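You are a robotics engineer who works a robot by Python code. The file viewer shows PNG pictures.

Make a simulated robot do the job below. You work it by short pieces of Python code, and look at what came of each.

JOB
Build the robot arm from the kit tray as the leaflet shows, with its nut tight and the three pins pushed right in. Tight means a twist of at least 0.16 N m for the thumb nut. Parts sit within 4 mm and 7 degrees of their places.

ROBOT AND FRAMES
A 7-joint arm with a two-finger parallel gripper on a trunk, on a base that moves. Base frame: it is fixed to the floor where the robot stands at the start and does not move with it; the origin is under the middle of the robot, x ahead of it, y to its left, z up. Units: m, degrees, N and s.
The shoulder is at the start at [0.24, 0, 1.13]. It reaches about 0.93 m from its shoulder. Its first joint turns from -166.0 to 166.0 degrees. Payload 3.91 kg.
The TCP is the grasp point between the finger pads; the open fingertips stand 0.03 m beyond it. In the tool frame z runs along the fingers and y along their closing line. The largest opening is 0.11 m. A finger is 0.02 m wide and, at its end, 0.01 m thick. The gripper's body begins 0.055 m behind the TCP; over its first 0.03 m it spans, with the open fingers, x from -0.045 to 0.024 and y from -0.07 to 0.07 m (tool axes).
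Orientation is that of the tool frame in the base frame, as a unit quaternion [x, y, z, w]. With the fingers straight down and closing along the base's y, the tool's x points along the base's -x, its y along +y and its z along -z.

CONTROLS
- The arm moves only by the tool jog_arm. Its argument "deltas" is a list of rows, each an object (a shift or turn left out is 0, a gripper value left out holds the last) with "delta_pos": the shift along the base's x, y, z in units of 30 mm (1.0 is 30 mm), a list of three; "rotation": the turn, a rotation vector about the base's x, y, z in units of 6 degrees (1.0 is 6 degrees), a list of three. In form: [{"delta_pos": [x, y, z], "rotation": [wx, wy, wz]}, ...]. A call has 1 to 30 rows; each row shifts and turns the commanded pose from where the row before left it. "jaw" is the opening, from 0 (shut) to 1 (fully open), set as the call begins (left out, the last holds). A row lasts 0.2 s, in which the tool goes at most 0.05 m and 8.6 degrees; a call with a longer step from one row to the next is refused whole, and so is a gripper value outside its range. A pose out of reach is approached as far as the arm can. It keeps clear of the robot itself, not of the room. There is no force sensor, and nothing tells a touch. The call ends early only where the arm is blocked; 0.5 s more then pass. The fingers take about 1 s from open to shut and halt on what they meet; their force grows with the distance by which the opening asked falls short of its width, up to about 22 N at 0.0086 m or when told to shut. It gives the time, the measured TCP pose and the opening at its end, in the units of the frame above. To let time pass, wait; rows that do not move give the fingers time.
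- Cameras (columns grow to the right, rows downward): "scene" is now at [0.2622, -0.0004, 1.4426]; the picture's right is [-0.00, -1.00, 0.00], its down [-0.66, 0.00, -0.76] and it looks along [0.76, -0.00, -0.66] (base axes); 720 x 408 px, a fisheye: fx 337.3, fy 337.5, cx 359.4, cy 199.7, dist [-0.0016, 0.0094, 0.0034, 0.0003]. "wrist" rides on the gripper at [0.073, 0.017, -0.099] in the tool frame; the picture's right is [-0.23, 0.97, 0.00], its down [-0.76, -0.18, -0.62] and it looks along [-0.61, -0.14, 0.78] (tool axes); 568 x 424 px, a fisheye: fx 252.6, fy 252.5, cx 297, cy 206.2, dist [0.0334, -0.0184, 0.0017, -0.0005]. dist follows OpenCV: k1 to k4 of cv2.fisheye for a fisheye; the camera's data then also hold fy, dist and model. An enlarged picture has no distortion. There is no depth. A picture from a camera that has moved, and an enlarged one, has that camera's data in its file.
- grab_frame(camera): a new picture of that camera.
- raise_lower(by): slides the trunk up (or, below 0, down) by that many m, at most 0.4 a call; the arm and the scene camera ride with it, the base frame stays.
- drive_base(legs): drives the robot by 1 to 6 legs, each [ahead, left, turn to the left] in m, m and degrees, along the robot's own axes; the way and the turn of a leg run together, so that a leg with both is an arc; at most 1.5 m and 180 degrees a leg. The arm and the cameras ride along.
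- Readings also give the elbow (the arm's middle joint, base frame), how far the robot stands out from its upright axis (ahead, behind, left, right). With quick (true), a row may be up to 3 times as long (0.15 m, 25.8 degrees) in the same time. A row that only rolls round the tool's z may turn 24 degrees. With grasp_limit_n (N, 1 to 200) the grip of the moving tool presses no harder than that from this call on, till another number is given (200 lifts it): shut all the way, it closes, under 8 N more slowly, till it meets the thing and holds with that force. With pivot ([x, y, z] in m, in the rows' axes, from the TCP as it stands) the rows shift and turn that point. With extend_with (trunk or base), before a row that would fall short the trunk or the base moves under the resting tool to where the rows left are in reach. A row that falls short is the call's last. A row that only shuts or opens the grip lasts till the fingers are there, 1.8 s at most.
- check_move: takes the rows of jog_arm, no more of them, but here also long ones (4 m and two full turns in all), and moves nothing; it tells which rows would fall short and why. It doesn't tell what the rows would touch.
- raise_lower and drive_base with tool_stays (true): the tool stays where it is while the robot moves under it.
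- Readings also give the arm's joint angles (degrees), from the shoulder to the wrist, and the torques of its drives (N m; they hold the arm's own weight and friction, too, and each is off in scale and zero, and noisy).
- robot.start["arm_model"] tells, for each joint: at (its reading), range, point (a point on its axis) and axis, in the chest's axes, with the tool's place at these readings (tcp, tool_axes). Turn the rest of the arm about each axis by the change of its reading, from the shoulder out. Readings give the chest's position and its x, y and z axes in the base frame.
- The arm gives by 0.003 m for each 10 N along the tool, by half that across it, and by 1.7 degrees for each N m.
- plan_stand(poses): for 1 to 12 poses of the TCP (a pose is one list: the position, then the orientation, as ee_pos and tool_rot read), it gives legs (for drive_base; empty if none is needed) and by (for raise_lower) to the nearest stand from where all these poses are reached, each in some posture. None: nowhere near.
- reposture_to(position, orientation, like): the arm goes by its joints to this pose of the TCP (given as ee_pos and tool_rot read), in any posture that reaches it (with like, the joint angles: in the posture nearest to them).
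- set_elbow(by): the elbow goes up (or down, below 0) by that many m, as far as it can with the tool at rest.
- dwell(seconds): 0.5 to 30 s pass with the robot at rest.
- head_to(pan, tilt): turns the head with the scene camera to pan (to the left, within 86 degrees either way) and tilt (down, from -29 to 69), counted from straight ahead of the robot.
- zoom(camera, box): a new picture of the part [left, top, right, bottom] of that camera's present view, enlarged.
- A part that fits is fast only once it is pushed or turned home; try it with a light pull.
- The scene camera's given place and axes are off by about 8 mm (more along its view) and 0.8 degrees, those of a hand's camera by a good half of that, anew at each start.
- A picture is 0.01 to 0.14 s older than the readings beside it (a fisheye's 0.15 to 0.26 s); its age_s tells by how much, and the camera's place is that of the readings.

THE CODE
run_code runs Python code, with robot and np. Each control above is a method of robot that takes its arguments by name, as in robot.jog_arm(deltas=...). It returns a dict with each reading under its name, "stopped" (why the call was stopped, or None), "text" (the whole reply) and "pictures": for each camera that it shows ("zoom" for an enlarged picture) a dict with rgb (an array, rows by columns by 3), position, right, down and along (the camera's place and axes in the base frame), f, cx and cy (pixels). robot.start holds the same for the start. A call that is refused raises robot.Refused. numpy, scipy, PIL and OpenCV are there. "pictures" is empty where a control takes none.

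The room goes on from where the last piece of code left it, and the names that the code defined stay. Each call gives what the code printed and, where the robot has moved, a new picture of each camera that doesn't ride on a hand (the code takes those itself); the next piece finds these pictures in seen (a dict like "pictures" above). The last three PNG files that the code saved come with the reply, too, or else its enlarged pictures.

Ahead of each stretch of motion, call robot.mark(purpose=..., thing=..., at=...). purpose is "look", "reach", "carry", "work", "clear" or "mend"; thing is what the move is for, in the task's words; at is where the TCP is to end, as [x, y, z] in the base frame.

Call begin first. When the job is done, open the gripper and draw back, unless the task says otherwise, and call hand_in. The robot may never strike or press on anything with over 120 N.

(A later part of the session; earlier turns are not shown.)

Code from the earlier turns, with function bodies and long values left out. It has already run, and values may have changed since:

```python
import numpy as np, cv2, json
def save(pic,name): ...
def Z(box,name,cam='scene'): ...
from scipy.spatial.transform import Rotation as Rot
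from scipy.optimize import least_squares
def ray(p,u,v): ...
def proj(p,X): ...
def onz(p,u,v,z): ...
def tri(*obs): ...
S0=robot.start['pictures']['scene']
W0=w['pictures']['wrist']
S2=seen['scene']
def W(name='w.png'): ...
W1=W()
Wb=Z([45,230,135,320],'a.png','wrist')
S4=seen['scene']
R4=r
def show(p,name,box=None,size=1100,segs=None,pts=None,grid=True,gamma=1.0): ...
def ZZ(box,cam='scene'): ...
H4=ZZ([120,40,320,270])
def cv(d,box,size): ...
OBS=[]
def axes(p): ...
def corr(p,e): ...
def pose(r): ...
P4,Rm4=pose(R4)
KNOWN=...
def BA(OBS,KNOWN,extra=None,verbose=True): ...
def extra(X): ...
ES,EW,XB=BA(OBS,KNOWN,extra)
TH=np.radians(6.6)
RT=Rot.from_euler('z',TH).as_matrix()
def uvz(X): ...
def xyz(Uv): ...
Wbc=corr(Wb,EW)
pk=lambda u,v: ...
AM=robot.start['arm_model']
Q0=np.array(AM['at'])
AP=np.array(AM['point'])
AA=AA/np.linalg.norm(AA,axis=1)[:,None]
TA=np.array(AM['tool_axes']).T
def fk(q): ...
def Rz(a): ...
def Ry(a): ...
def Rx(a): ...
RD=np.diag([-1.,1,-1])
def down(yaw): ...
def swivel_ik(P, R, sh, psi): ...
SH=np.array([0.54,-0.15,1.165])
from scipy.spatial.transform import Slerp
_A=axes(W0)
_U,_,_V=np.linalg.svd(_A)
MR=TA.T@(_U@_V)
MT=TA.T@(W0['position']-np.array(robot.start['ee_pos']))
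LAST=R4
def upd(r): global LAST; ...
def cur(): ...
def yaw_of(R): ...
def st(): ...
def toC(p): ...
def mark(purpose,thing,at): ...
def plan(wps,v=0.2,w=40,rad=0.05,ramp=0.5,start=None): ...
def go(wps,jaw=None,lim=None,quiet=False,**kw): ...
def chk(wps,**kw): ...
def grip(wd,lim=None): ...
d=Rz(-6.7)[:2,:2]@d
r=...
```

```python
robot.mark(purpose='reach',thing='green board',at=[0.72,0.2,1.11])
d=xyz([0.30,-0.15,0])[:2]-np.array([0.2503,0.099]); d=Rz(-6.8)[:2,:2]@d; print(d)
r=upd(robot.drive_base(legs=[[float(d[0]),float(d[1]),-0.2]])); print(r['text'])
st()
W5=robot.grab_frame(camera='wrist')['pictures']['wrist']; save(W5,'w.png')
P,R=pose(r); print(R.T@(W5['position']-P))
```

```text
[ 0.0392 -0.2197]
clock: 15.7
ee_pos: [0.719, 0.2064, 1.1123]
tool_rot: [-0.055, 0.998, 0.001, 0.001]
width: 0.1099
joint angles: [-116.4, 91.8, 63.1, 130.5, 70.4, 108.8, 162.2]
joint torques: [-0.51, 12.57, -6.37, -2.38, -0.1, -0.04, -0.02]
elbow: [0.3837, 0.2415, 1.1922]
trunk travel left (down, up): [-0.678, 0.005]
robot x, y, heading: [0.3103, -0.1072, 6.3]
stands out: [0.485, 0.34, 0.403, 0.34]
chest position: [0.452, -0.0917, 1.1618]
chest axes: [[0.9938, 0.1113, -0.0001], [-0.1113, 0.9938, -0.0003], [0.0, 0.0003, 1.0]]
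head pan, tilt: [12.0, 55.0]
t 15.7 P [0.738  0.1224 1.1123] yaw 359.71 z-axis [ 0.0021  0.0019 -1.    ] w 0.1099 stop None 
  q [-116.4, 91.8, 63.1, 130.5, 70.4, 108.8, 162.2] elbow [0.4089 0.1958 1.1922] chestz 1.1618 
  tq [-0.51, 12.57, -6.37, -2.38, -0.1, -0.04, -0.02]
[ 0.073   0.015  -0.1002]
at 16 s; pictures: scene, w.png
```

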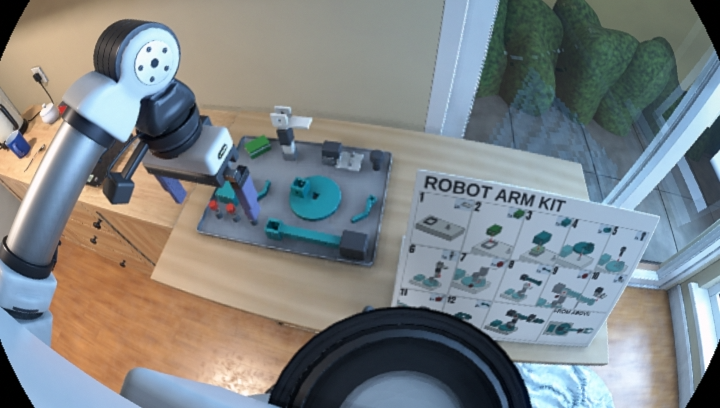

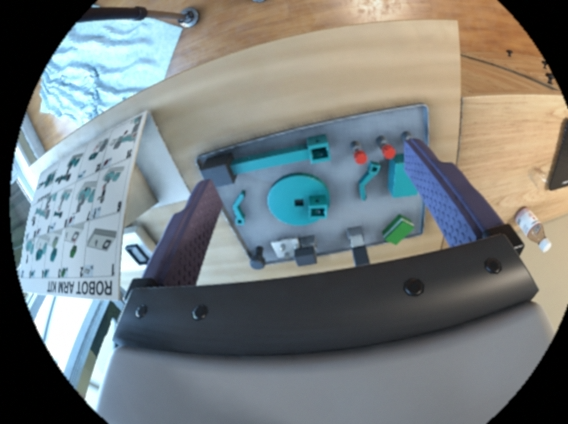

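```python
g=robot.grab_frame(camera='wrist'); print(g['text'],g.keys()); print({k:v for k,v in g['pictures']['wrist'].items() if k!='rgb'}); print(W5['position'],W5['along'])
S5=seen['scene']; print(S5['position'],S5['along'])
W5a=ZZ([190,120,430,280],'wrist'); show(W5a,'a.png',size=1400)
T5=ZZ([230,95,400,275]); show(T5,'b.png',size=1400)
W5b=ZZ([90,170,190,290],'wrist'); show(W5b,'c.png')
W5c=ZZ([320,120,430,250],'wrist'); W5d=ZZ([215,130,335,275],'wrist')
L5=ZZ([400,150,670,370])
```

```text
taken dict_keys(['stopped', 'text', 'taken', 'pictures'])
{'position': array([0.6446, 0.2131, 1.2124]), 'right': array([ 0.1169,  0.9932, -0.0003]), 'down': array([ 0.7771, -0.0913,  0.6228]), 'along': array([ 0.6186, -0.0731, -0.7824]), 'f': 252.6, 'cx': 297.0, 'cy': 206.2, 'fy': 252.5, 'dist': array([ 0.0334, -0.0184,  0.0017, -0.0005]), 'model': 'fisheye', 'age_s': 0.21}
[0.6446 0.2131 1.2124] [ 0.6186 -0.0731 -0.7824]
[ 0.5558 -0.063   1.4546] [ 0.5447  0.1807 -0.8189]
at 16 s; pictures: a.png, b.png, c.png
```

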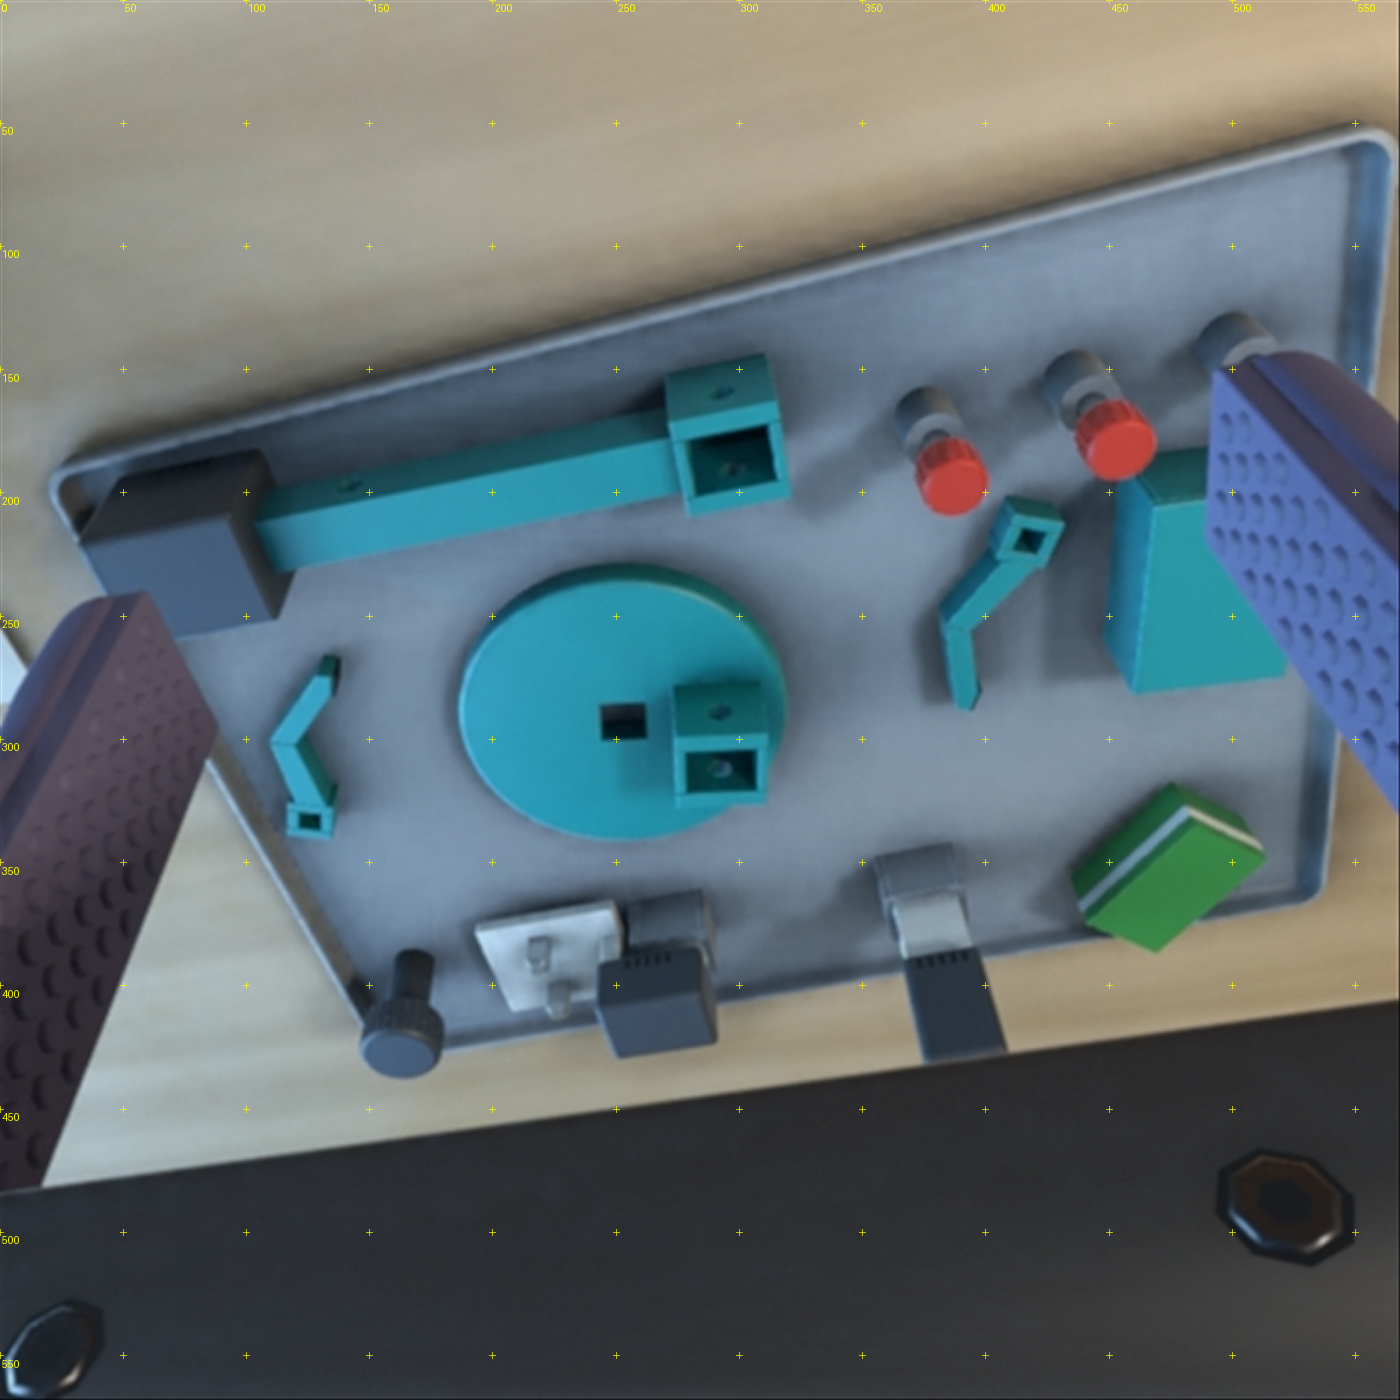

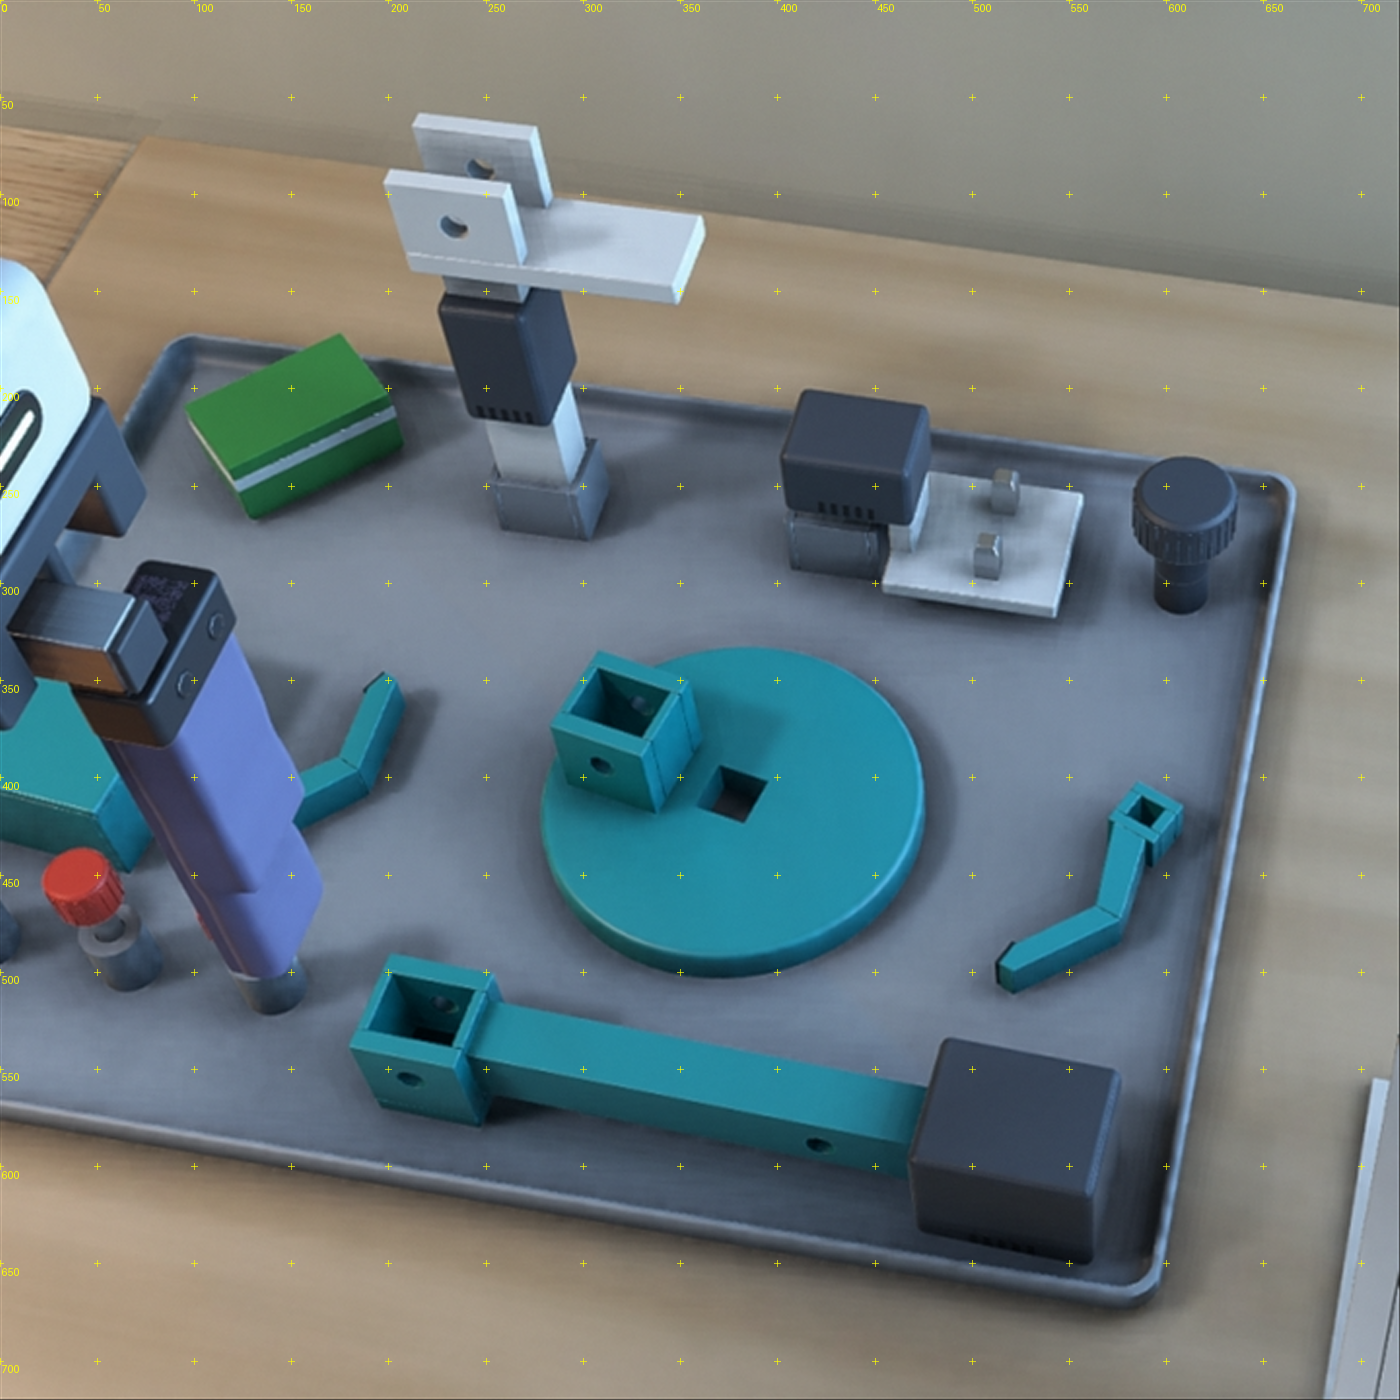

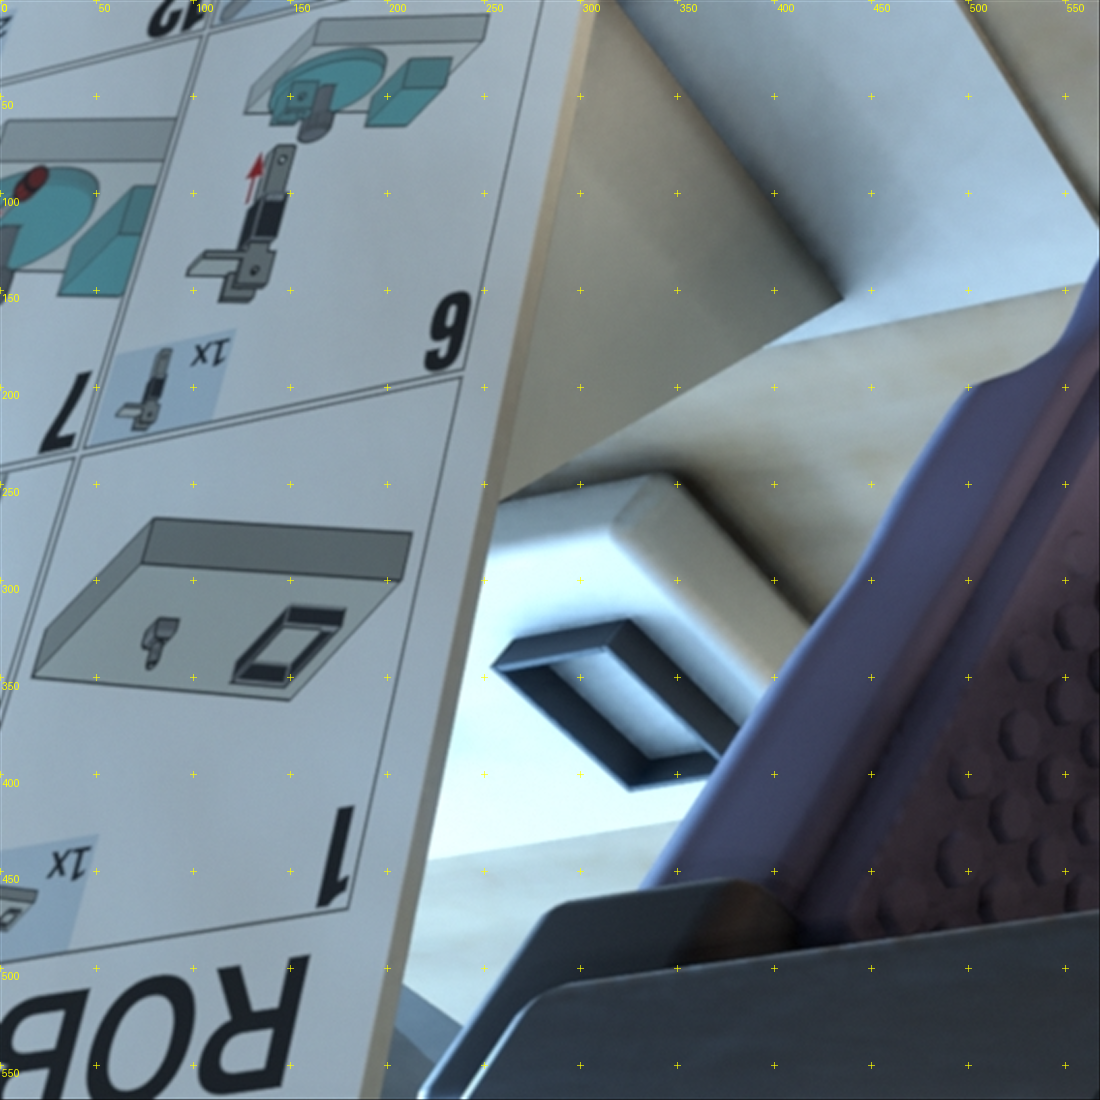

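```python
MT=np.array([0.0727,0.017,-0.0994])
OBS.append(('w',W5a,cv(dict(bF=(1157,951),bL=(1266,857),bN=(1187,817),bNb=(1173,783),cNR=(1155,504),cFR=(1135,692),hNL=(646,703),hNR=(600,704),hFR=(602,740),hFL=(647,739),sNL=(767,733),sNR=(674,735),sFR=(676,807),sFL=(766,803),ash=(721,392),ah=(348,485),aNL=(777,404),aNR=(669,426),aFR=(690,515),aFL=(790,496),nut=(401,1053),p2=(1117,448),p3=(954,485),fL=(1029,540),fR=(310,821),wFR=(513,1010),wNR=(476,935)),[0,0,568,568],1400),0.7))
OBS.append(('s',T5,cv(dict(bF=(341,333),bL=(186,408),bN=(231,471),bNb=(254,519),cNR=(97,811),hFL=(723,765),hFR=(768,776),hNR=(745,823),hNL=(698,812),sFL=(597,652),sFR=(688,679),sNR=(643,755),sNL=(551,727),colh=(454,226),shFR=(701,215),shNRb=(679,303),ash=(409,1078),ah=(818,1144),aFL=(391,955),aFR=(496,973),aNL=(351,1047),aNR=(457,1066),nut=(1184,491),p2=(76,875),fR=(1146,810),wFR=(1082,494),wNR=(1056,608)),[0,0,720,720],1400),1.0))
OBS.append(('w',W5b,cv(dict(frNLb=(629,619),frNL=(607,646),frNR=(490,667),frNRb=(512,640),frFR=(630,792),gus=(843,299)),[0,0,568,568],1100),1.2))
OBS.append(('w',Wb,dict(frNLb=pk(565,264),frNL=pk(540,297),frNR=pk(425,312),frNRb=pk(445,283),frFR=pk(603,417),gus=(424,118)),1.2))
ES,EW,XB=BA(OBS,KNOWN,extra)
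for k,v in XB.items(): print(k,uvz(v))
show(L5,'a.png')
Wf=ZZ([170,160,240,260],'wrist'); show(Wf,'b.png',size=800)
Wg=ZZ([390,125,460,225],'wrist'); show(Wg,'c.png',size=800)
```

```text
rms 0.7802965541754763 max 4.814506363107114
scene [-0.4416 -1.0232  0.0964] [-0.2568  8.972  18.2202] sd [0.085  0.0452 0.0405] [0.8582 1.094  1.1982]
wrist [ 0.3841  0.1526 -0.0003] [-8.6309 -4.585   7.6495] sd [0.1521 0.1102 0.051 ] [0.9918 1.3042 1.3239]
bF [1.0867 0.2503 0.8503]
bL [1.0436 0.2883 0.8502]
bN [1.019  0.261  0.8502]
bNb [1.0207 0.262  0.8262]
cFL [0.953  0.2853 0.8569]
cFR [0.9494 0.238  0.8568]
cNL [0.8844 0.2905 0.8564]
cNR [0.8807 0.2431 0.8566]
hFL [0.9493 0.0755 0.8341]
hFR [0.947  0.0598 0.8342]
hNR [0.9303 0.0624 0.8342]
hNL [0.9323 0.0783 0.834 ]
sFL [0.9615 0.1142 0.8649]
sFR [0.9571 0.0842 0.865 ]
sNR [0.9275 0.0888 0.865 ]
sNL [0.9324 0.1188 0.8649]
colh [1.0327 0.1641 0.9603]
shFR [1.0639 0.1012 0.948 ]
shNRb [1.0344 0.1    0.9411]
ash [0.8207 0.1247 0.8476]
ah [0.8259 0.0099 0.8439]
aFL [0.8517 0.1393 0.8582]
aFR [0.852  0.1088 0.8579]
aNL [0.8233 0.1395 0.8582]
aNR [0.823  0.1088 0.8581]
nut [ 1.0544 -0.0476  0.8715]
p1 [0.8502 0.2732 0.8724]
p2 [0.8511 0.2283 0.8724]
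p3 [0.8523 0.1834 0.8723]
fL [0.8964 0.2109 0.8373]
fR [ 0.9567 -0.055   0.837 ]
wFR [ 1.0767 -0.0102  0.8375]
wNR [ 1.0288 -0.0118  0.8366]
Lbl [ 0.702  -0.1363  0.817 ]
Lbr [ 0.7032 -0.5604  0.8169]
Ltl [ 0.8514 -0.1382  1.0802]
Ltr [ 0.8526 -0.5579  1.0797]
foot [ 0.8934 -0.1379  0.8171]
CBR [ 1.2105 -0.6128  0.8141]
CFR [ 0.6686 -0.6139  0.8141]
frNLb [ 0.9598 -0.3307  0.8473]
frNL [ 0.9627 -0.3353  0.8553]
frNR [ 0.9618 -0.376   0.8559]
frNRb [ 0.9561 -0.3668  0.8514]
frFR [ 1.025  -0.3743  0.8566]
gus [ 0.8804 -0.2186  0.8192]
at 16 s; pictures: a.png, b.png, c.png
```

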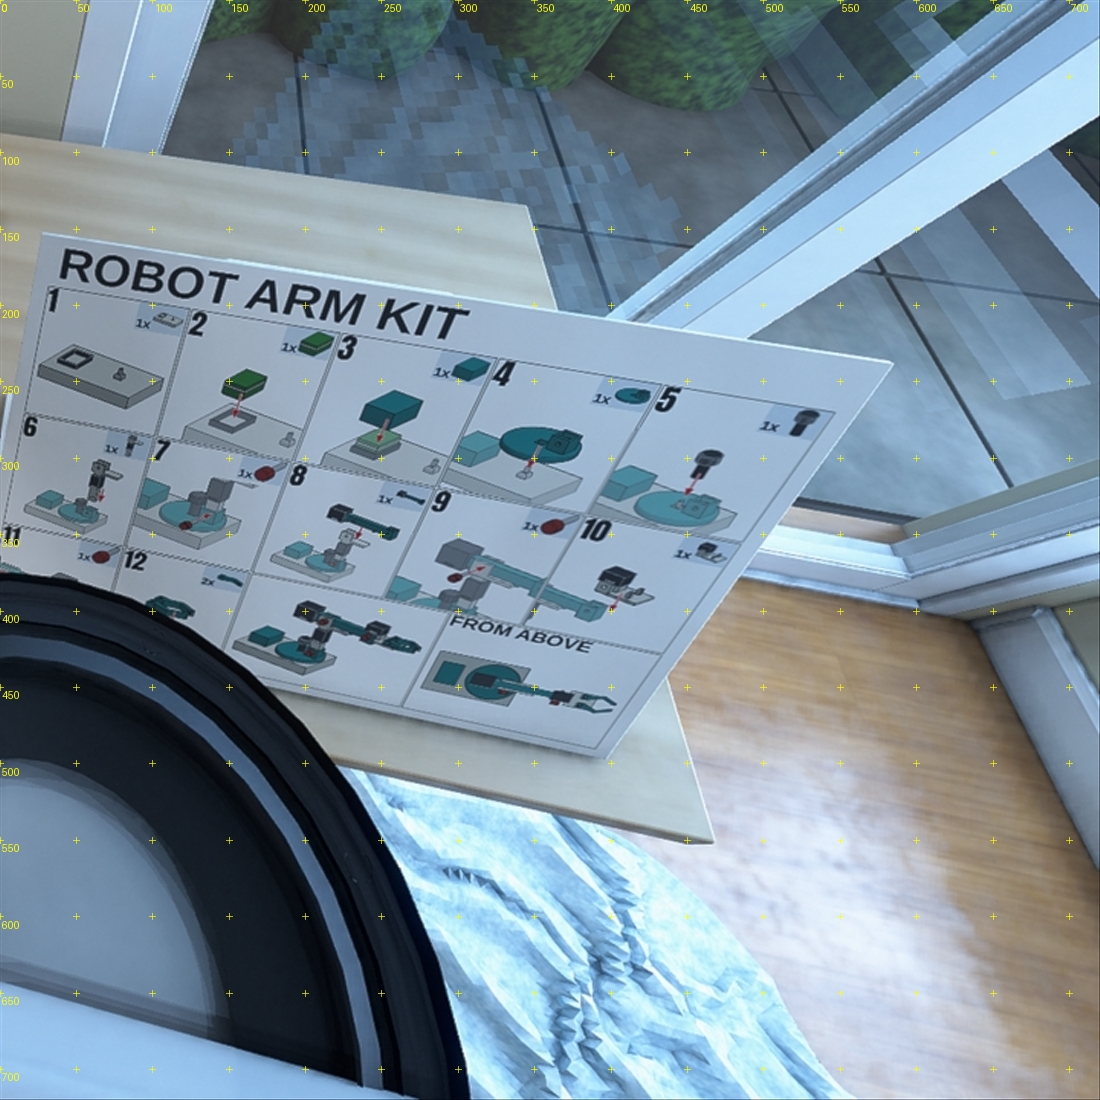

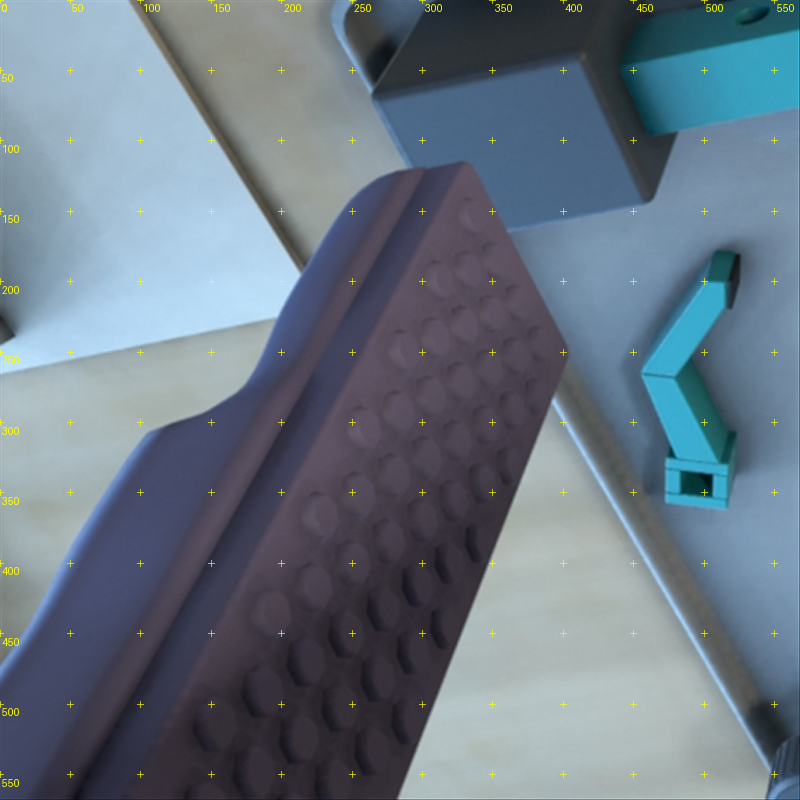

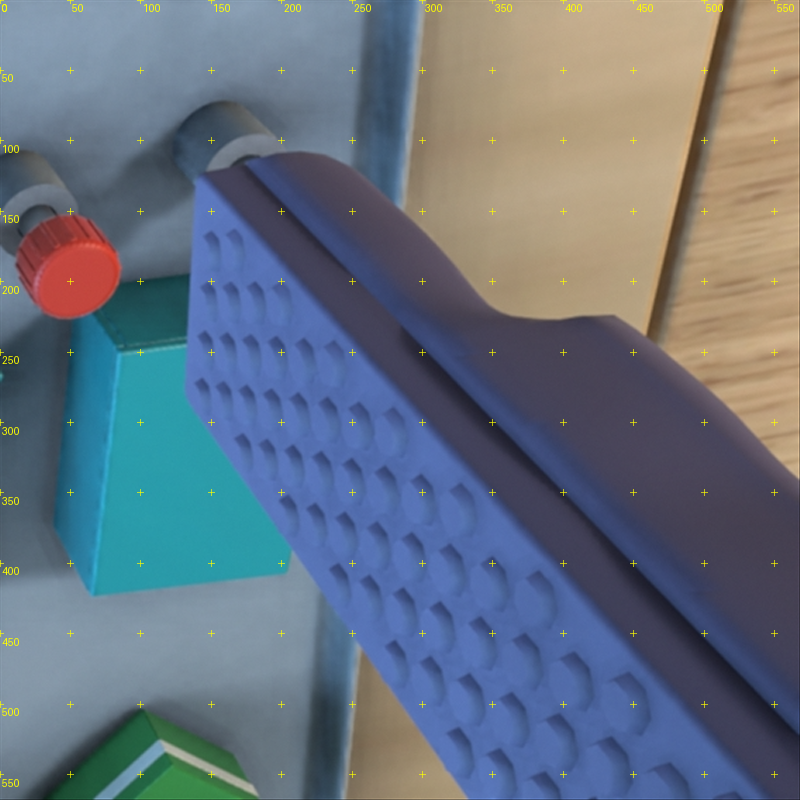

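```python
def toolpose(p):
    A=axes(p); U_,_,Vt=np.linalg.svd(A); R=U_@Vt@MR.T; return np.array(p['position'])-R@MT,R
def intool(p):
    q=dict(p); q['position']=MT.copy(); q['right'],q['down'],q['along']=MR[:,0],MR[:,1],MR[:,2]; return q
FT=[(Wf,(468/1.4085,162/1.4085),(1,-1)),(Wf,(569/1.4085,349/1.4085),(-1,-1)),(Wg,(196/1.4085,179/1.4085),(1,1)),(Wg,(186/1.4085,395/1.4085),(-1,1))]
for e in (np.zeros(6),EW):
  for p,uv,sg in FT:
    o,d=ray(corr(intool(p),e),*uv); print(sg,o+d*(0.03-o[2])/d[2], o+d*(sg[1]*0.055-o[1])/d[1])
```

```text
(1, -1) [ 0.0058 -0.0539  0.03  ] [ 0.0048 -0.055   0.032 ]
(-1, -1) [-0.0143 -0.0538  0.03  ] [-0.0159 -0.055   0.0323]
(1, 1) [0.0053 0.065  0.03  ] [0.0193 0.055  0.0031]
(-1, 1) [-0.0149  0.0652  0.03  ] [0.0036 0.055  0.0027]
(1, -1) [ 0.0121 -0.0569  0.03  ] [ 0.0139 -0.055   0.0266]
(-1, -1) [-0.0065 -0.0567  0.03  ] [-0.0044 -0.055   0.0269]
(1, 1) [0.0116 0.0535 0.03  ] [0.0096 0.055  0.034 ]
(-1, 1) [-0.007   0.0536  0.03  ] [-0.0095  0.055   0.0336]
at 16 s; pictures: none, as the robot has not moved
```

```python
bc=np.array([1.053,0.2557])
mark('reach','green board',[*bc,0.868])
wps=[([0.90,0.22,1.09],down(75)),([*bc,1.03],down(138.6)),([*bc,0.95],None)]
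chk(wps,w=55)
go(wps,jaw=0.06,w=55)
def WP():
    return robot.grab_frame(camera='wrist')['pictures']['wrist']
W6=WP(); show(W6,'a.png',size=900)
P,R=toolpose(W6); print(uvz(P),yaw_of(RT.T@R),(RT.T@R)[:,2])
```

```text
18 rows: every row is in reach
Traceback (most recent call last):
  File "code28", line 6, in <module>
    go(wps,jaw=0.06,w=55)
    ~~^^^^^^^^^^^^^^^^^^^
  File "code23", line 49, in go
    r=upd(robot.jog_arm(**ar))
          ~~~~~~~~~~~~~^^^^^^
Refused: row 3 steps farther than a row can; nothing moved
at 16 s; pictures: scene
```

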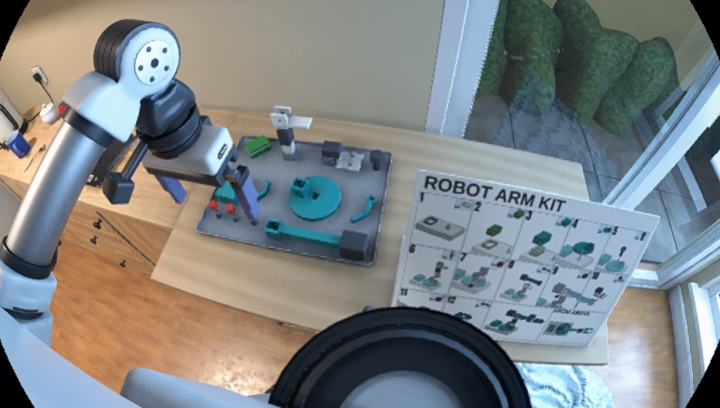

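```python
go(wps,jaw=0.06,w=42)
def WP():
    return robot.grab_frame(camera='wrist')['pictures']['wrist']
W6=WP(); show(W6,'a.png',size=900)
P,R=toolpose(W6); print(uvz(P),yaw_of(RT.T@R),(RT.T@R)[:,2])
```

```text
t 20.3 P [1.0517 0.2548 0.9496] yaw 138.60 z-axis [ 0.0002 -0.0045 -1.    ] w 0.06 stop None 
  q [-69.0, 96.1, 101.3, 63.3, 79.2, 82.7, 48.2] elbow [0.699  0.1789 1.1938] chestz 1.1623 
  tq [-1.04, 22.33, -7.3, -1.76, 0.08, -0.16, -0.05]
  rows 21 err mm [-1.3 -0.9 -0.4] deg [-0.26 -0.01 -0.  ]
[1.0504 0.2546 0.9487] 138.5908207441317 [-0.0002 -0.0014 -1.    ]
at 20 s; pictures: scene, a.png
```

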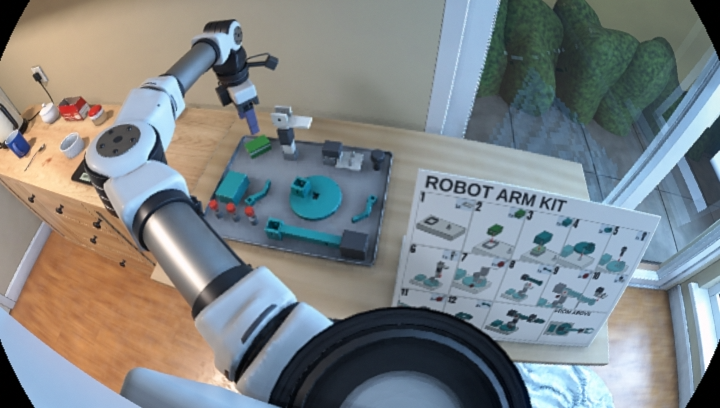

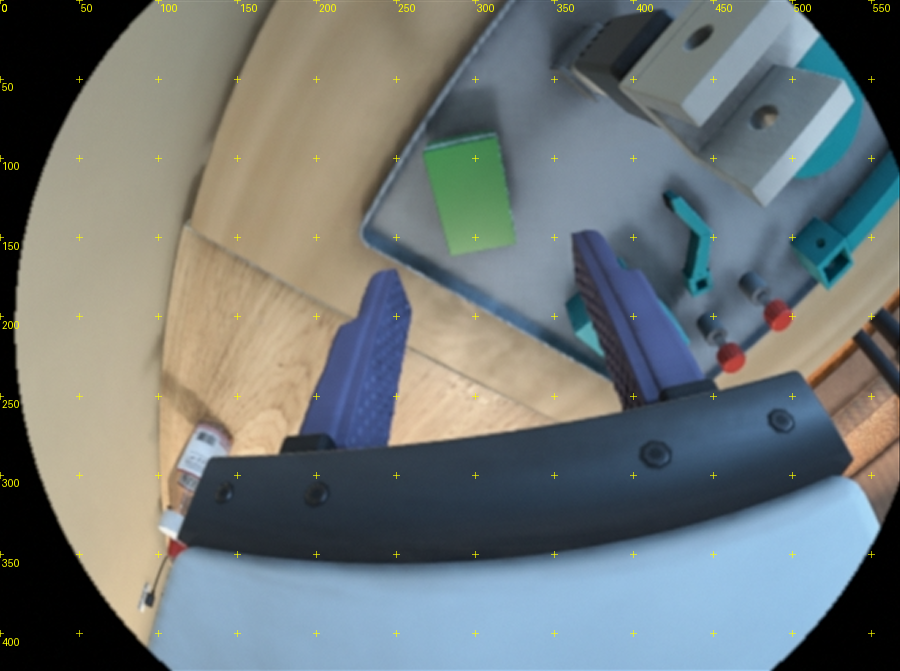

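```python
CMD=[np.array([*bc,0.95]),down(138.6)]
W6a=ZZ([235,65,385,215],'wrist'); show(W6a,'a.png')
W6b=ZZ([395,100,545,250],'wrist'); show(W6b,'b.png')
W6c=ZZ([385,0,545,140],'wrist'); show(W6c,'c.png')
T6=ZZ([195,95,325,225])
print(W6a['position'],W6['position'],seen['scene']['position'],S5['position'],seen['scene']['along'],S5['along'])
```

```text
[1.0642 0.3183 1.0482] [1.0642 0.3183 1.0482] [ 0.5559 -0.0638  1.4537] [ 0.5558 -0.063   1.4546] [ 0.5448  0.1809 -0.8188] [ 0.5447  0.1807 -0.8189]
at 20 s; pictures: a.png, b.png, c.png
```

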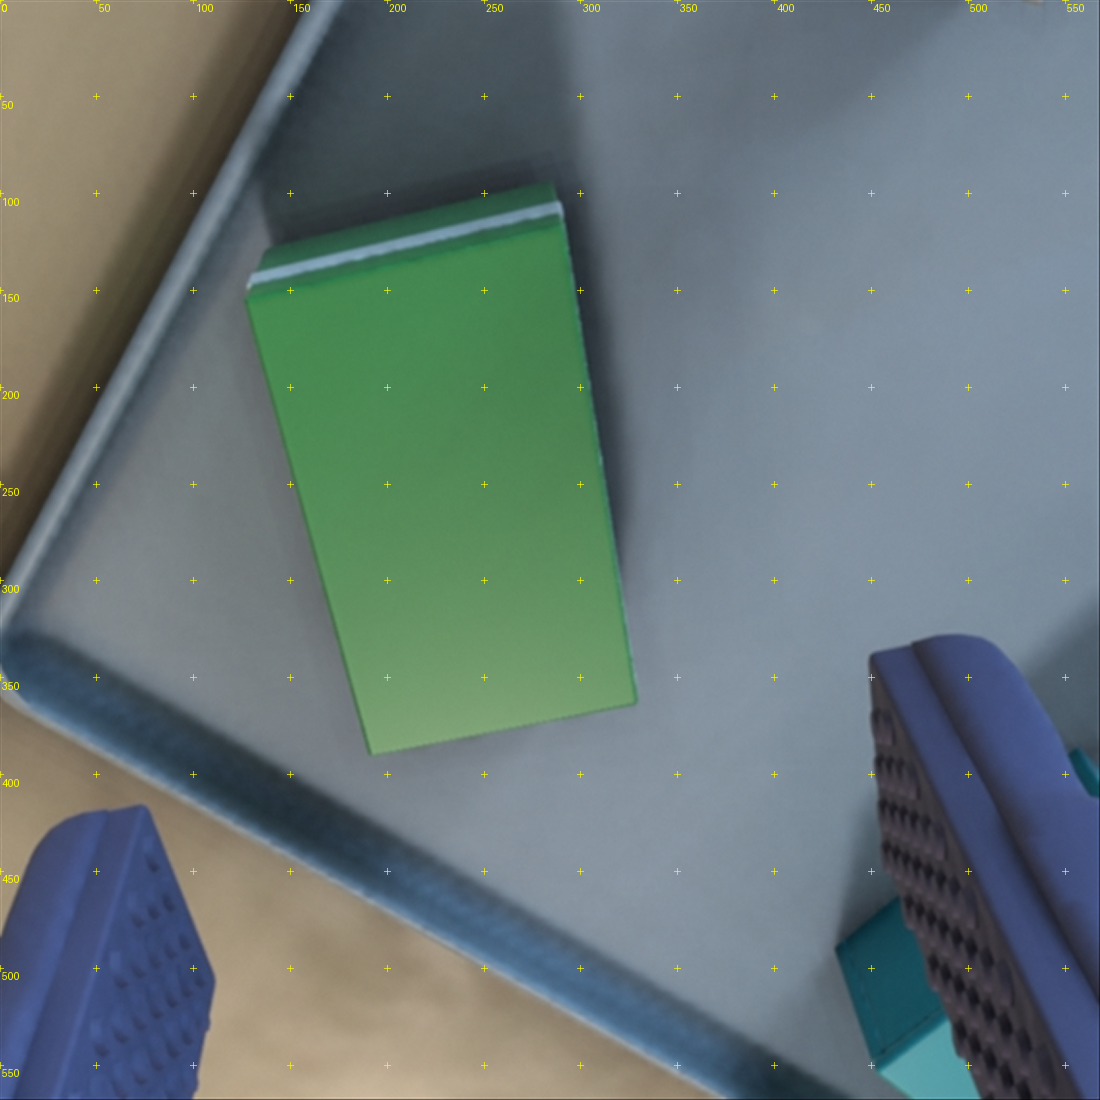

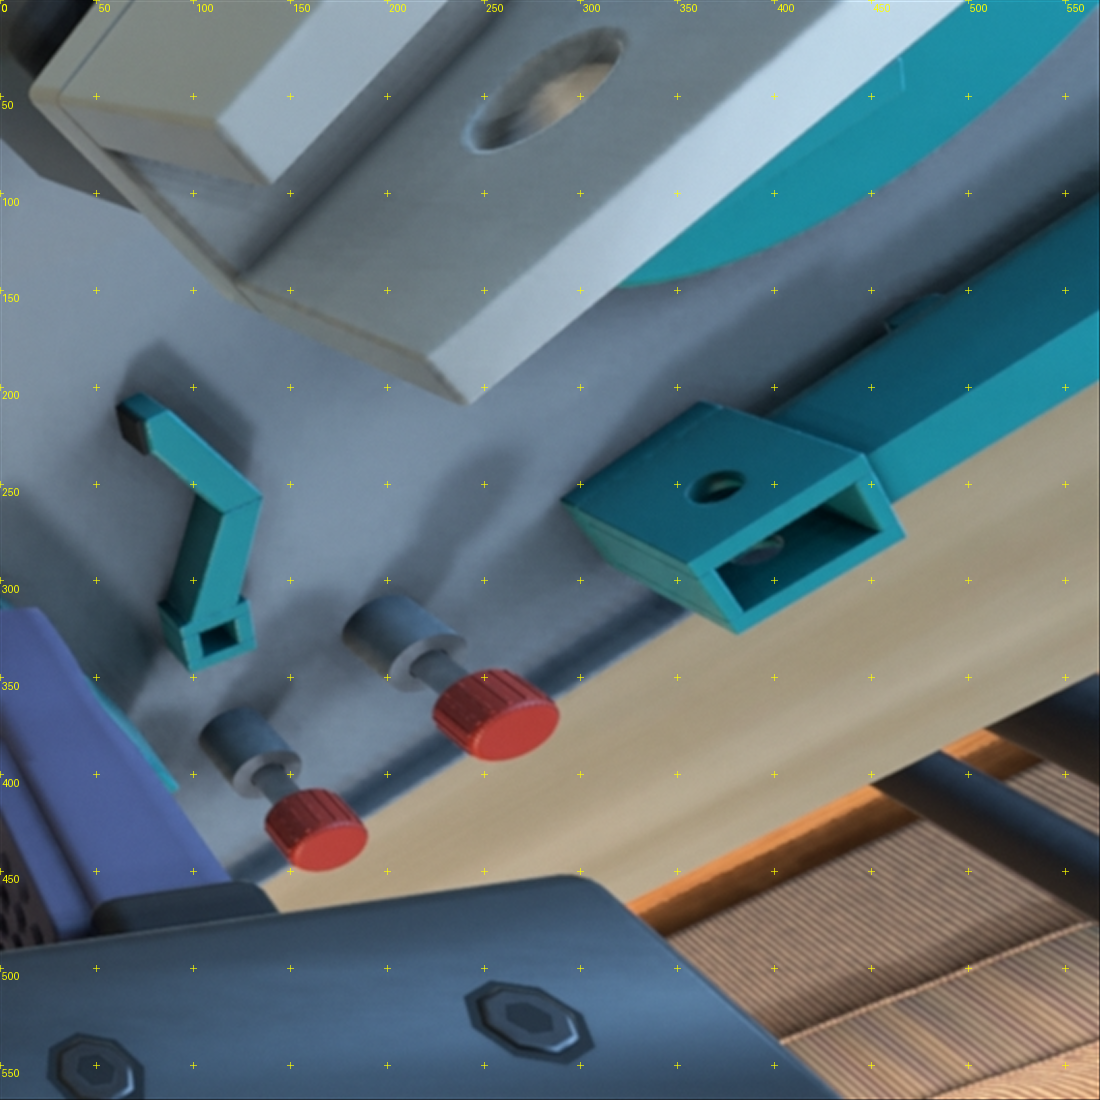

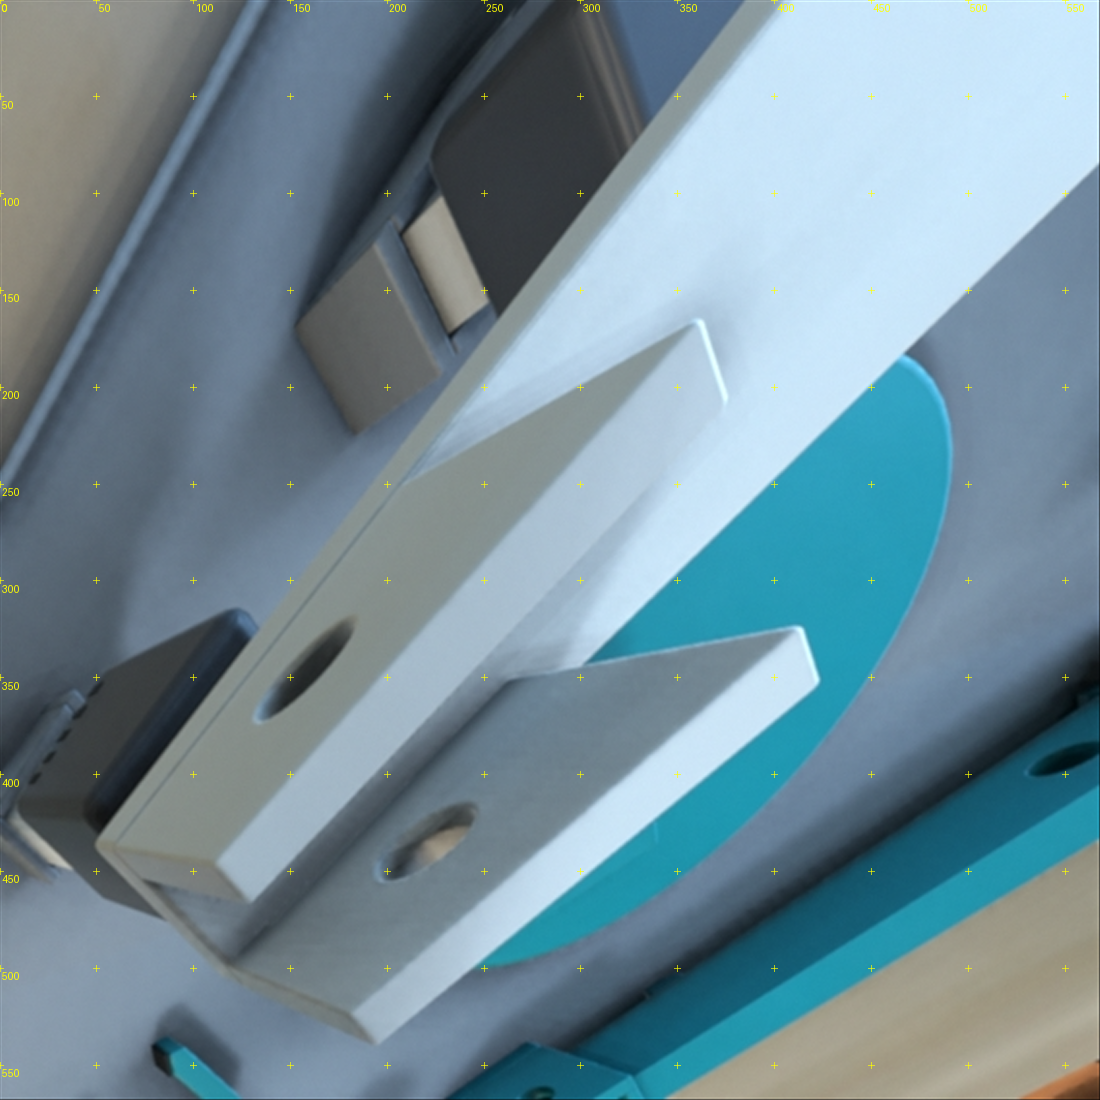

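```python
from scipy.sparse import lil_matrix
def cw(d,n=568,size=1100): return cv(d,[0,0,n,n],size)
OBS.append(('w',W6a,cw(dict(bF=(247,301),bR=(566,226),bN=(637,703),bL=(372,755))),0.8))
OBS.append(('w',W6b,cw(dict(fL=(219,636),p3=(511,732),p2=(329,848),aFL=(690,568),aFR=(863,455),aNR=(906,537),aNL=(737,634),kFoL=(468,404),kFiL=(425,356),kBiL=(270,183),kBoL=(216,121))),1.0))
OBS.append(('w',W6c,cw(dict(kFoL=(376,1044),kFiL=(352,1012),kFiR=(799,627),kFoR=(820,682),kBoL=(216,864),kBiL=(250,903),kBoR=(699,320),kBiR=(727,404))),1.5))
OBS.append(('s',T5,cw(dict(kFoL=(384,183),kFiL=(390,170),kFiR=(510,182),kFoR=(504,196),kBiL=(412,127),kBoL=(418,113),kBoR=(537,126),kBiR=(531,140),bR=(388,393)),720,1400),1.0))
FT=[(Wf,(468/1.4085,162/1.4085),(1,-1),0.1099),(Wf,(569/1.4085,349/1.4085),(-1,-1),0.1099),(Wg,(196/1.4085,179/1.4085),(1,1),0.1099),(Wg,(186/1.4085,395/1.4085),(-1,1),0.1099),
    (W6a,(147/1.9366,805/1.9366),(1,-1),0.06),(W6a,(216/1.9366,978/1.9366),(-1,-1),0.06),(W6a,(870/1.9366,656/1.9366),(1,1),0.06)]
def pkey(p): return tuple(np.round(np.r_[p['position'],p['along']],4))
def stand_of(p):
    k=pkey(p)
    if k in (pkey(S0),pkey(W0)): return 0
    if k in (pkey(S2),pkey(S4),pkey(W1)): return 1
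    return -1
def shift(p,e):
    q=dict(p); R=Rot.from_rotvec(e[:3]).as_matrix(); q['position']=np.array(p['position'])+e[3:]
    for k in ('right','down','along'): q[k]=R@p[k]
    return q
def BA2(OBS,extra=None,ps=0.0007,rs=0.08,verbose=True):
    names={}
    for c,p,d,s in OBS:
        for k,uv in d.items(): names.setdefault(k,[]).append((corr(p,ES if c=='s' else EW),*uv))
    names={k:v for k,v in names.items() if len({pkey(o[0]) for o in v})>1}; keys=list(names)
    X0=np.array([tri(*names[k])[0] for k in keys]); idx={k:i for i,k in enumerate(keys)}
    pk_=list(dict.fromkeys(pkey(p) for c,p,d,s in OBS)); pi={k:i for i,k in enumerate(pk_)}; nP=len(pk_)
    o1=12+2+12; o2=o1+6*nP
    def f(x):
        E={'s':x[:6],'w':x[6:12]}; fw,fz=x[12:14]; SE=x[14:26].reshape(2,6); PE=x[o1:o2].reshape(-1,6); X=x[o2:].reshape(-1,3); r=[]
        for c,p,d,s in OBS:
            ks=[k for k in d if k in idx]
            if not ks: continue
            e=PE[pi[pkey(p)]].copy(); sn=stand_of(p)
            if sn>=0: e+=SE[sn]
            r.append(((proj(shift(corr(p,E[c]),e),X[[idx[k] for k in ks]])-np.array([d[k] for k in ks]))/s).ravel())
        for p,uv,sg,wd in FT: r.append((proj(corr(intool(p),E['w']),[sg[0]*(0.0093+fw),sg[1]*wd/2,0.03+fz])[0]-uv)/1.5)
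        r.append(x[:3]/np.radians(0.7)); r.append(x[3:6]/np.array([.006,.006,.012])); r.append(x[6:9]/np.radians(0.4)); r.append(x[9:12]/np.array([.005,.005,.007])); r.append([fw/0.001,fz/0.001])
        r.append((SE/np.array([.001,.001,.005,.004,.004,.001])).ravel()); r.append((PE/np.r_[[np.radians(rs)]*3,[ps]*3]).ravel())
        if extra: r.append(extra({k:X[i] for k,i in idx.items()}))
        return np.concatenate(r)
    x0=np.r_[ES,EW,np.zeros(14+6*nP),X0.ravel()]
    s=least_squares(f,x0,x_scale='jac',loss='soft_l1',f_scale=1.5,max_nfev=25)
    C=np.linalg.pinv(s.jac.T@s.jac); sd=np.sqrt(np.diag(C))
    X={k:s.x[o2+3*i:o2+3+3*i] for k,i in idx.items()}; PE={k:s.x[o1+6*i:o1+6*i+6] for k,i in pi.items()}
    if verbose:
        print('rms',np.sqrt(np.mean(s.fun**2)),'max',np.abs(s.fun).max(),'finger',s.x[12:14])
        print('scene',np.degrees(s.x[:3]),s.x[3:6]*1e3,'sd',np.degrees(sd[:3]),sd[3:6]*1e3)
        print('wrist',np.degrees(s.x[6:9]),s.x[9:12]*1e3,'sd',np.degrees(sd[6:9]),sd[9:12]*1e3)
        for e in s.x[14:26].reshape(2,6): print('stand',np.degrees(e[:3]).round(2),(e[3:]*1e3).round(1))
        for k,e in PE.items(): print('pose',np.array(k[:3]),np.degrees(e[:3]).round(2),(e[3:]*1e3).round(1))
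    return s.x[:6],s.x[6:12],X,PE
def extra(X):
    r=[]
    for g in (['bF','bL','bN','bR'],['cFL','cFR','cNL','cNR'],['hFL','hFR','hNR','hNL'],['sFL','sFR','sNR','sNL'],['p1','p2','p3'],['fL','fR'],['Ltl','Ltr'],['Lbl','Lbr'],['CBR','CFR'],['aFL','aFR','aNL','aNR'],['frNL','frNR','frFR']):
        z=np.array([X[k][2] for k in g]); r+=list((z-z.mean())/0.0003)
    return np.array(r)
ES,EW,XB,PE=BA2(OBS,extra)
for k,v in XB.items(): print(k,uvz(v))
```

```text
rms 0.6520078730066805 max 4.808887510455918 finger [-0.     -0.0003]
scene [-0.6634 -0.9246  0.0532] [-1.4887  5.3815 20.4355] sd [0.1465 0.1191 0.1043] [1.3476 1.8292 1.6135]
wrist [ 0.6062  0.004  -0.249 ] [-5.8974 -2.271   9.4522] sd [0.1359 0.1236 0.078 ] [0.3575 0.7137 0.8276]
stand [-0.02  0.01  0.07] [0.  0.9 0.1]
stand [ 0.02 -0.02 -0.03] [-1.5  0.6 -0.4]
pose [ 0.2622 -0.0004  1.4426] [-0.04  0.02  0.01] [0.  0.  0.1]
pose [0.4932 0.1428 1.4347] [ 0.   -0.02  0.05] [ 0.   0.3 -0.1]
pose [0.4864 0.187  1.4287] [ 0.05 -0.02 -0.06] [ 0.1 -0.3  0. ]
pose [0.5807 0.4241 1.1759] [-0.01  0.01  0.  ] [-0.2 -0.  -0.1]
pose [0.6446 0.2131 1.2124] [ 0.02  0.03 -0.08] [-0.1 -0.1 -0.1]
pose [ 0.5558 -0.063   1.4546] [-0.01  0.04 -0.  ] [-0. -0. -0.]
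pose [1.0642 0.3183 1.0482] [ 0.   -0.    0.06] [0.2 0.1 0.3]
bF [1.0887 0.2508 0.8471]
bL [1.0457 0.2893 0.847 ]
bN [1.0218 0.2627 0.8469]
bNb [1.0238 0.2634 0.8219]
cFL [0.9558 0.2869 0.8532]
cFR [0.9522 0.2394 0.8532]
cNL [0.8868 0.2921 0.8531]
cNR [0.8832 0.2444 0.8532]
hFL [0.9513 0.0761 0.8317]
hFR [0.9491 0.0605 0.8317]
hNR [0.9323 0.063  0.8317]
hNL [0.9343 0.079  0.8317]
sFL [0.9638 0.115  0.8622]
sFR [0.9594 0.0849 0.8623]
sNR [0.9298 0.0896 0.8622]
sNL [0.9347 0.1196 0.8622]
colh [1.0354 0.1651 0.9574]
shFR [1.0663 0.102  0.9454]
shNRb [1.0367 0.1007 0.9386]
ash [0.8226 0.1255 0.8453]
ah [0.8276 0.0104 0.8422]
aFL [0.8533 0.1399 0.8566]
aFR [0.8536 0.1095 0.8564]
aNL [0.825  0.1403 0.8565]
aNR [0.8247 0.1097 0.8565]
nut [ 1.0564 -0.0471  0.8691]
p1 [0.8525 0.2746 0.8693]
p2 [0.8534 0.2295 0.8694]
p3 [0.8548 0.1846 0.8693]
fL [0.8989 0.2118 0.834 ]
fR [ 0.9592 -0.0548  0.8341]
wFR [ 1.0786 -0.0097  0.835 ]
wNR [ 1.0306 -0.0114  0.8342]
Lbl [ 0.7016 -0.135   0.8195]
Lbr [ 0.7033 -0.5579  0.8195]
Ltl [ 0.8532 -0.1366  1.0802]
Ltr [ 0.8534 -0.5558  1.0802]
foot [ 0.8936 -0.1369  0.817 ]
CBR [ 1.2106 -0.6116  0.814 ]
CFR [ 0.6687 -0.614   0.814 ]
frNLb [ 0.9614 -0.3297  0.8473]
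frNL [ 0.9638 -0.3333  0.8559]
frNR [ 0.9636 -0.3752  0.8559]
frNRb [ 0.9577 -0.3657  0.8516]
frFR [ 1.0272 -0.3741  0.8559]
gus [ 0.882  -0.2181  0.8189]
bR [1.0645 0.2239 0.8472]
kFoL [1.034  0.1823 0.9714]
kFiL [1.0398 0.1823 0.9713]
kBiL [1.0585 0.1829 0.9712]
kBoL [1.0644 0.1831 0.9715]
kFiR [1.041  0.1472 0.9717]
kFoR [1.0352 0.1469 0.9717]
kBoR [1.0654 0.1477 0.9715]
kBiR [1.0595 0.1474 0.9714]
at 20 s; pictures: none, as the robot has not moved
```

```python
def cur():
    P,R=toolpose(WP()); return uvz(P),RT.T@R
def st():
    P,R=cur(); Pe,Re=pose(LAST)
    print('t',LAST['clock'],'P',P,'yaw %.2f'%yaw_of(R),'z-axis',R[:,2],'w',LAST['width'],'stop',LAST['stopped'],'| read-pic mm',((uvz(Pe)-P)*1e3).round(1),'\n  q',LAST['joint angles'],'elbow',uvz(LAST['elbow']),'chestz',LAST['chest position'][2],'tq',LAST['joint torques'])
    ex=[l for l in LAST['text'].split('\n')[12:] if l.strip()]
    if ex: print('  NOTE',ex)
def C(p,cam='w'): return toC(corr(p,EW if cam=='w' else ES))
def ZW(pts,pad=12,cam='wrist',ref=None):
    # zoom on 3D points (counter frame)
    ref=ref or C(robot.grab_frame(camera=cam)['pictures'][cam],cam[0]); uv=proj(ref,pts); lo=uv.min(0)-pad; hi=uv.max(0)+pad
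    c=(lo+hi)/2; h=max((hi-lo).max()/2,30); H,Wd=ref['rgb'].shape[:2]
    box=[max(0,c[0]-h),max(0,c[1]-h),min(Wd,c[0]+h),min(H,c[1]+h)]
    return ZZ(box,cam)
mark('reach','green board',[1.0552,0.2567,0.866])
go([([1.0552,0.2567,0.90],down(138)),([1.0552,0.2567,0.866],None)],v=0.12)
W7=ZZ([215,110,395,290],'wrist'); show(C(W7),'a.png',pts=[uvz(XB[k]) for k in ('bF','bL','bN','bR')])
```

```text
t 21.9 P [1.0575 0.2549 0.8661] yaw 138.00 z-axis [ 0.0024 -0.0027 -1.    ] w 0.06 stop None | read-pic mm [-0.1  1.4  0.4] 
  q [-66.5, 89.3, 104.9, 58.9, 82.6, 77.0, 50.1] elbow [0.7148 0.1726 1.1489] chestz 1.1624 tq [-0.31, 21.83, -6.61, -1.15, 0.05, -0.11, -0.06]
  NOTE ['chest axes: [[0.9938, 0.1112, 0.0001], [-0.1112, 0.9938, 0.0], [-0.0001, 0.0, 1.0]]', 'head pan, tilt: [12.0, 55.0]']
  rows 6 err mm [ 2.3 -1.8  0.1] deg [-0.15 -0.14 -0.  ]
at 22 s; pictures: scene, a.png
```

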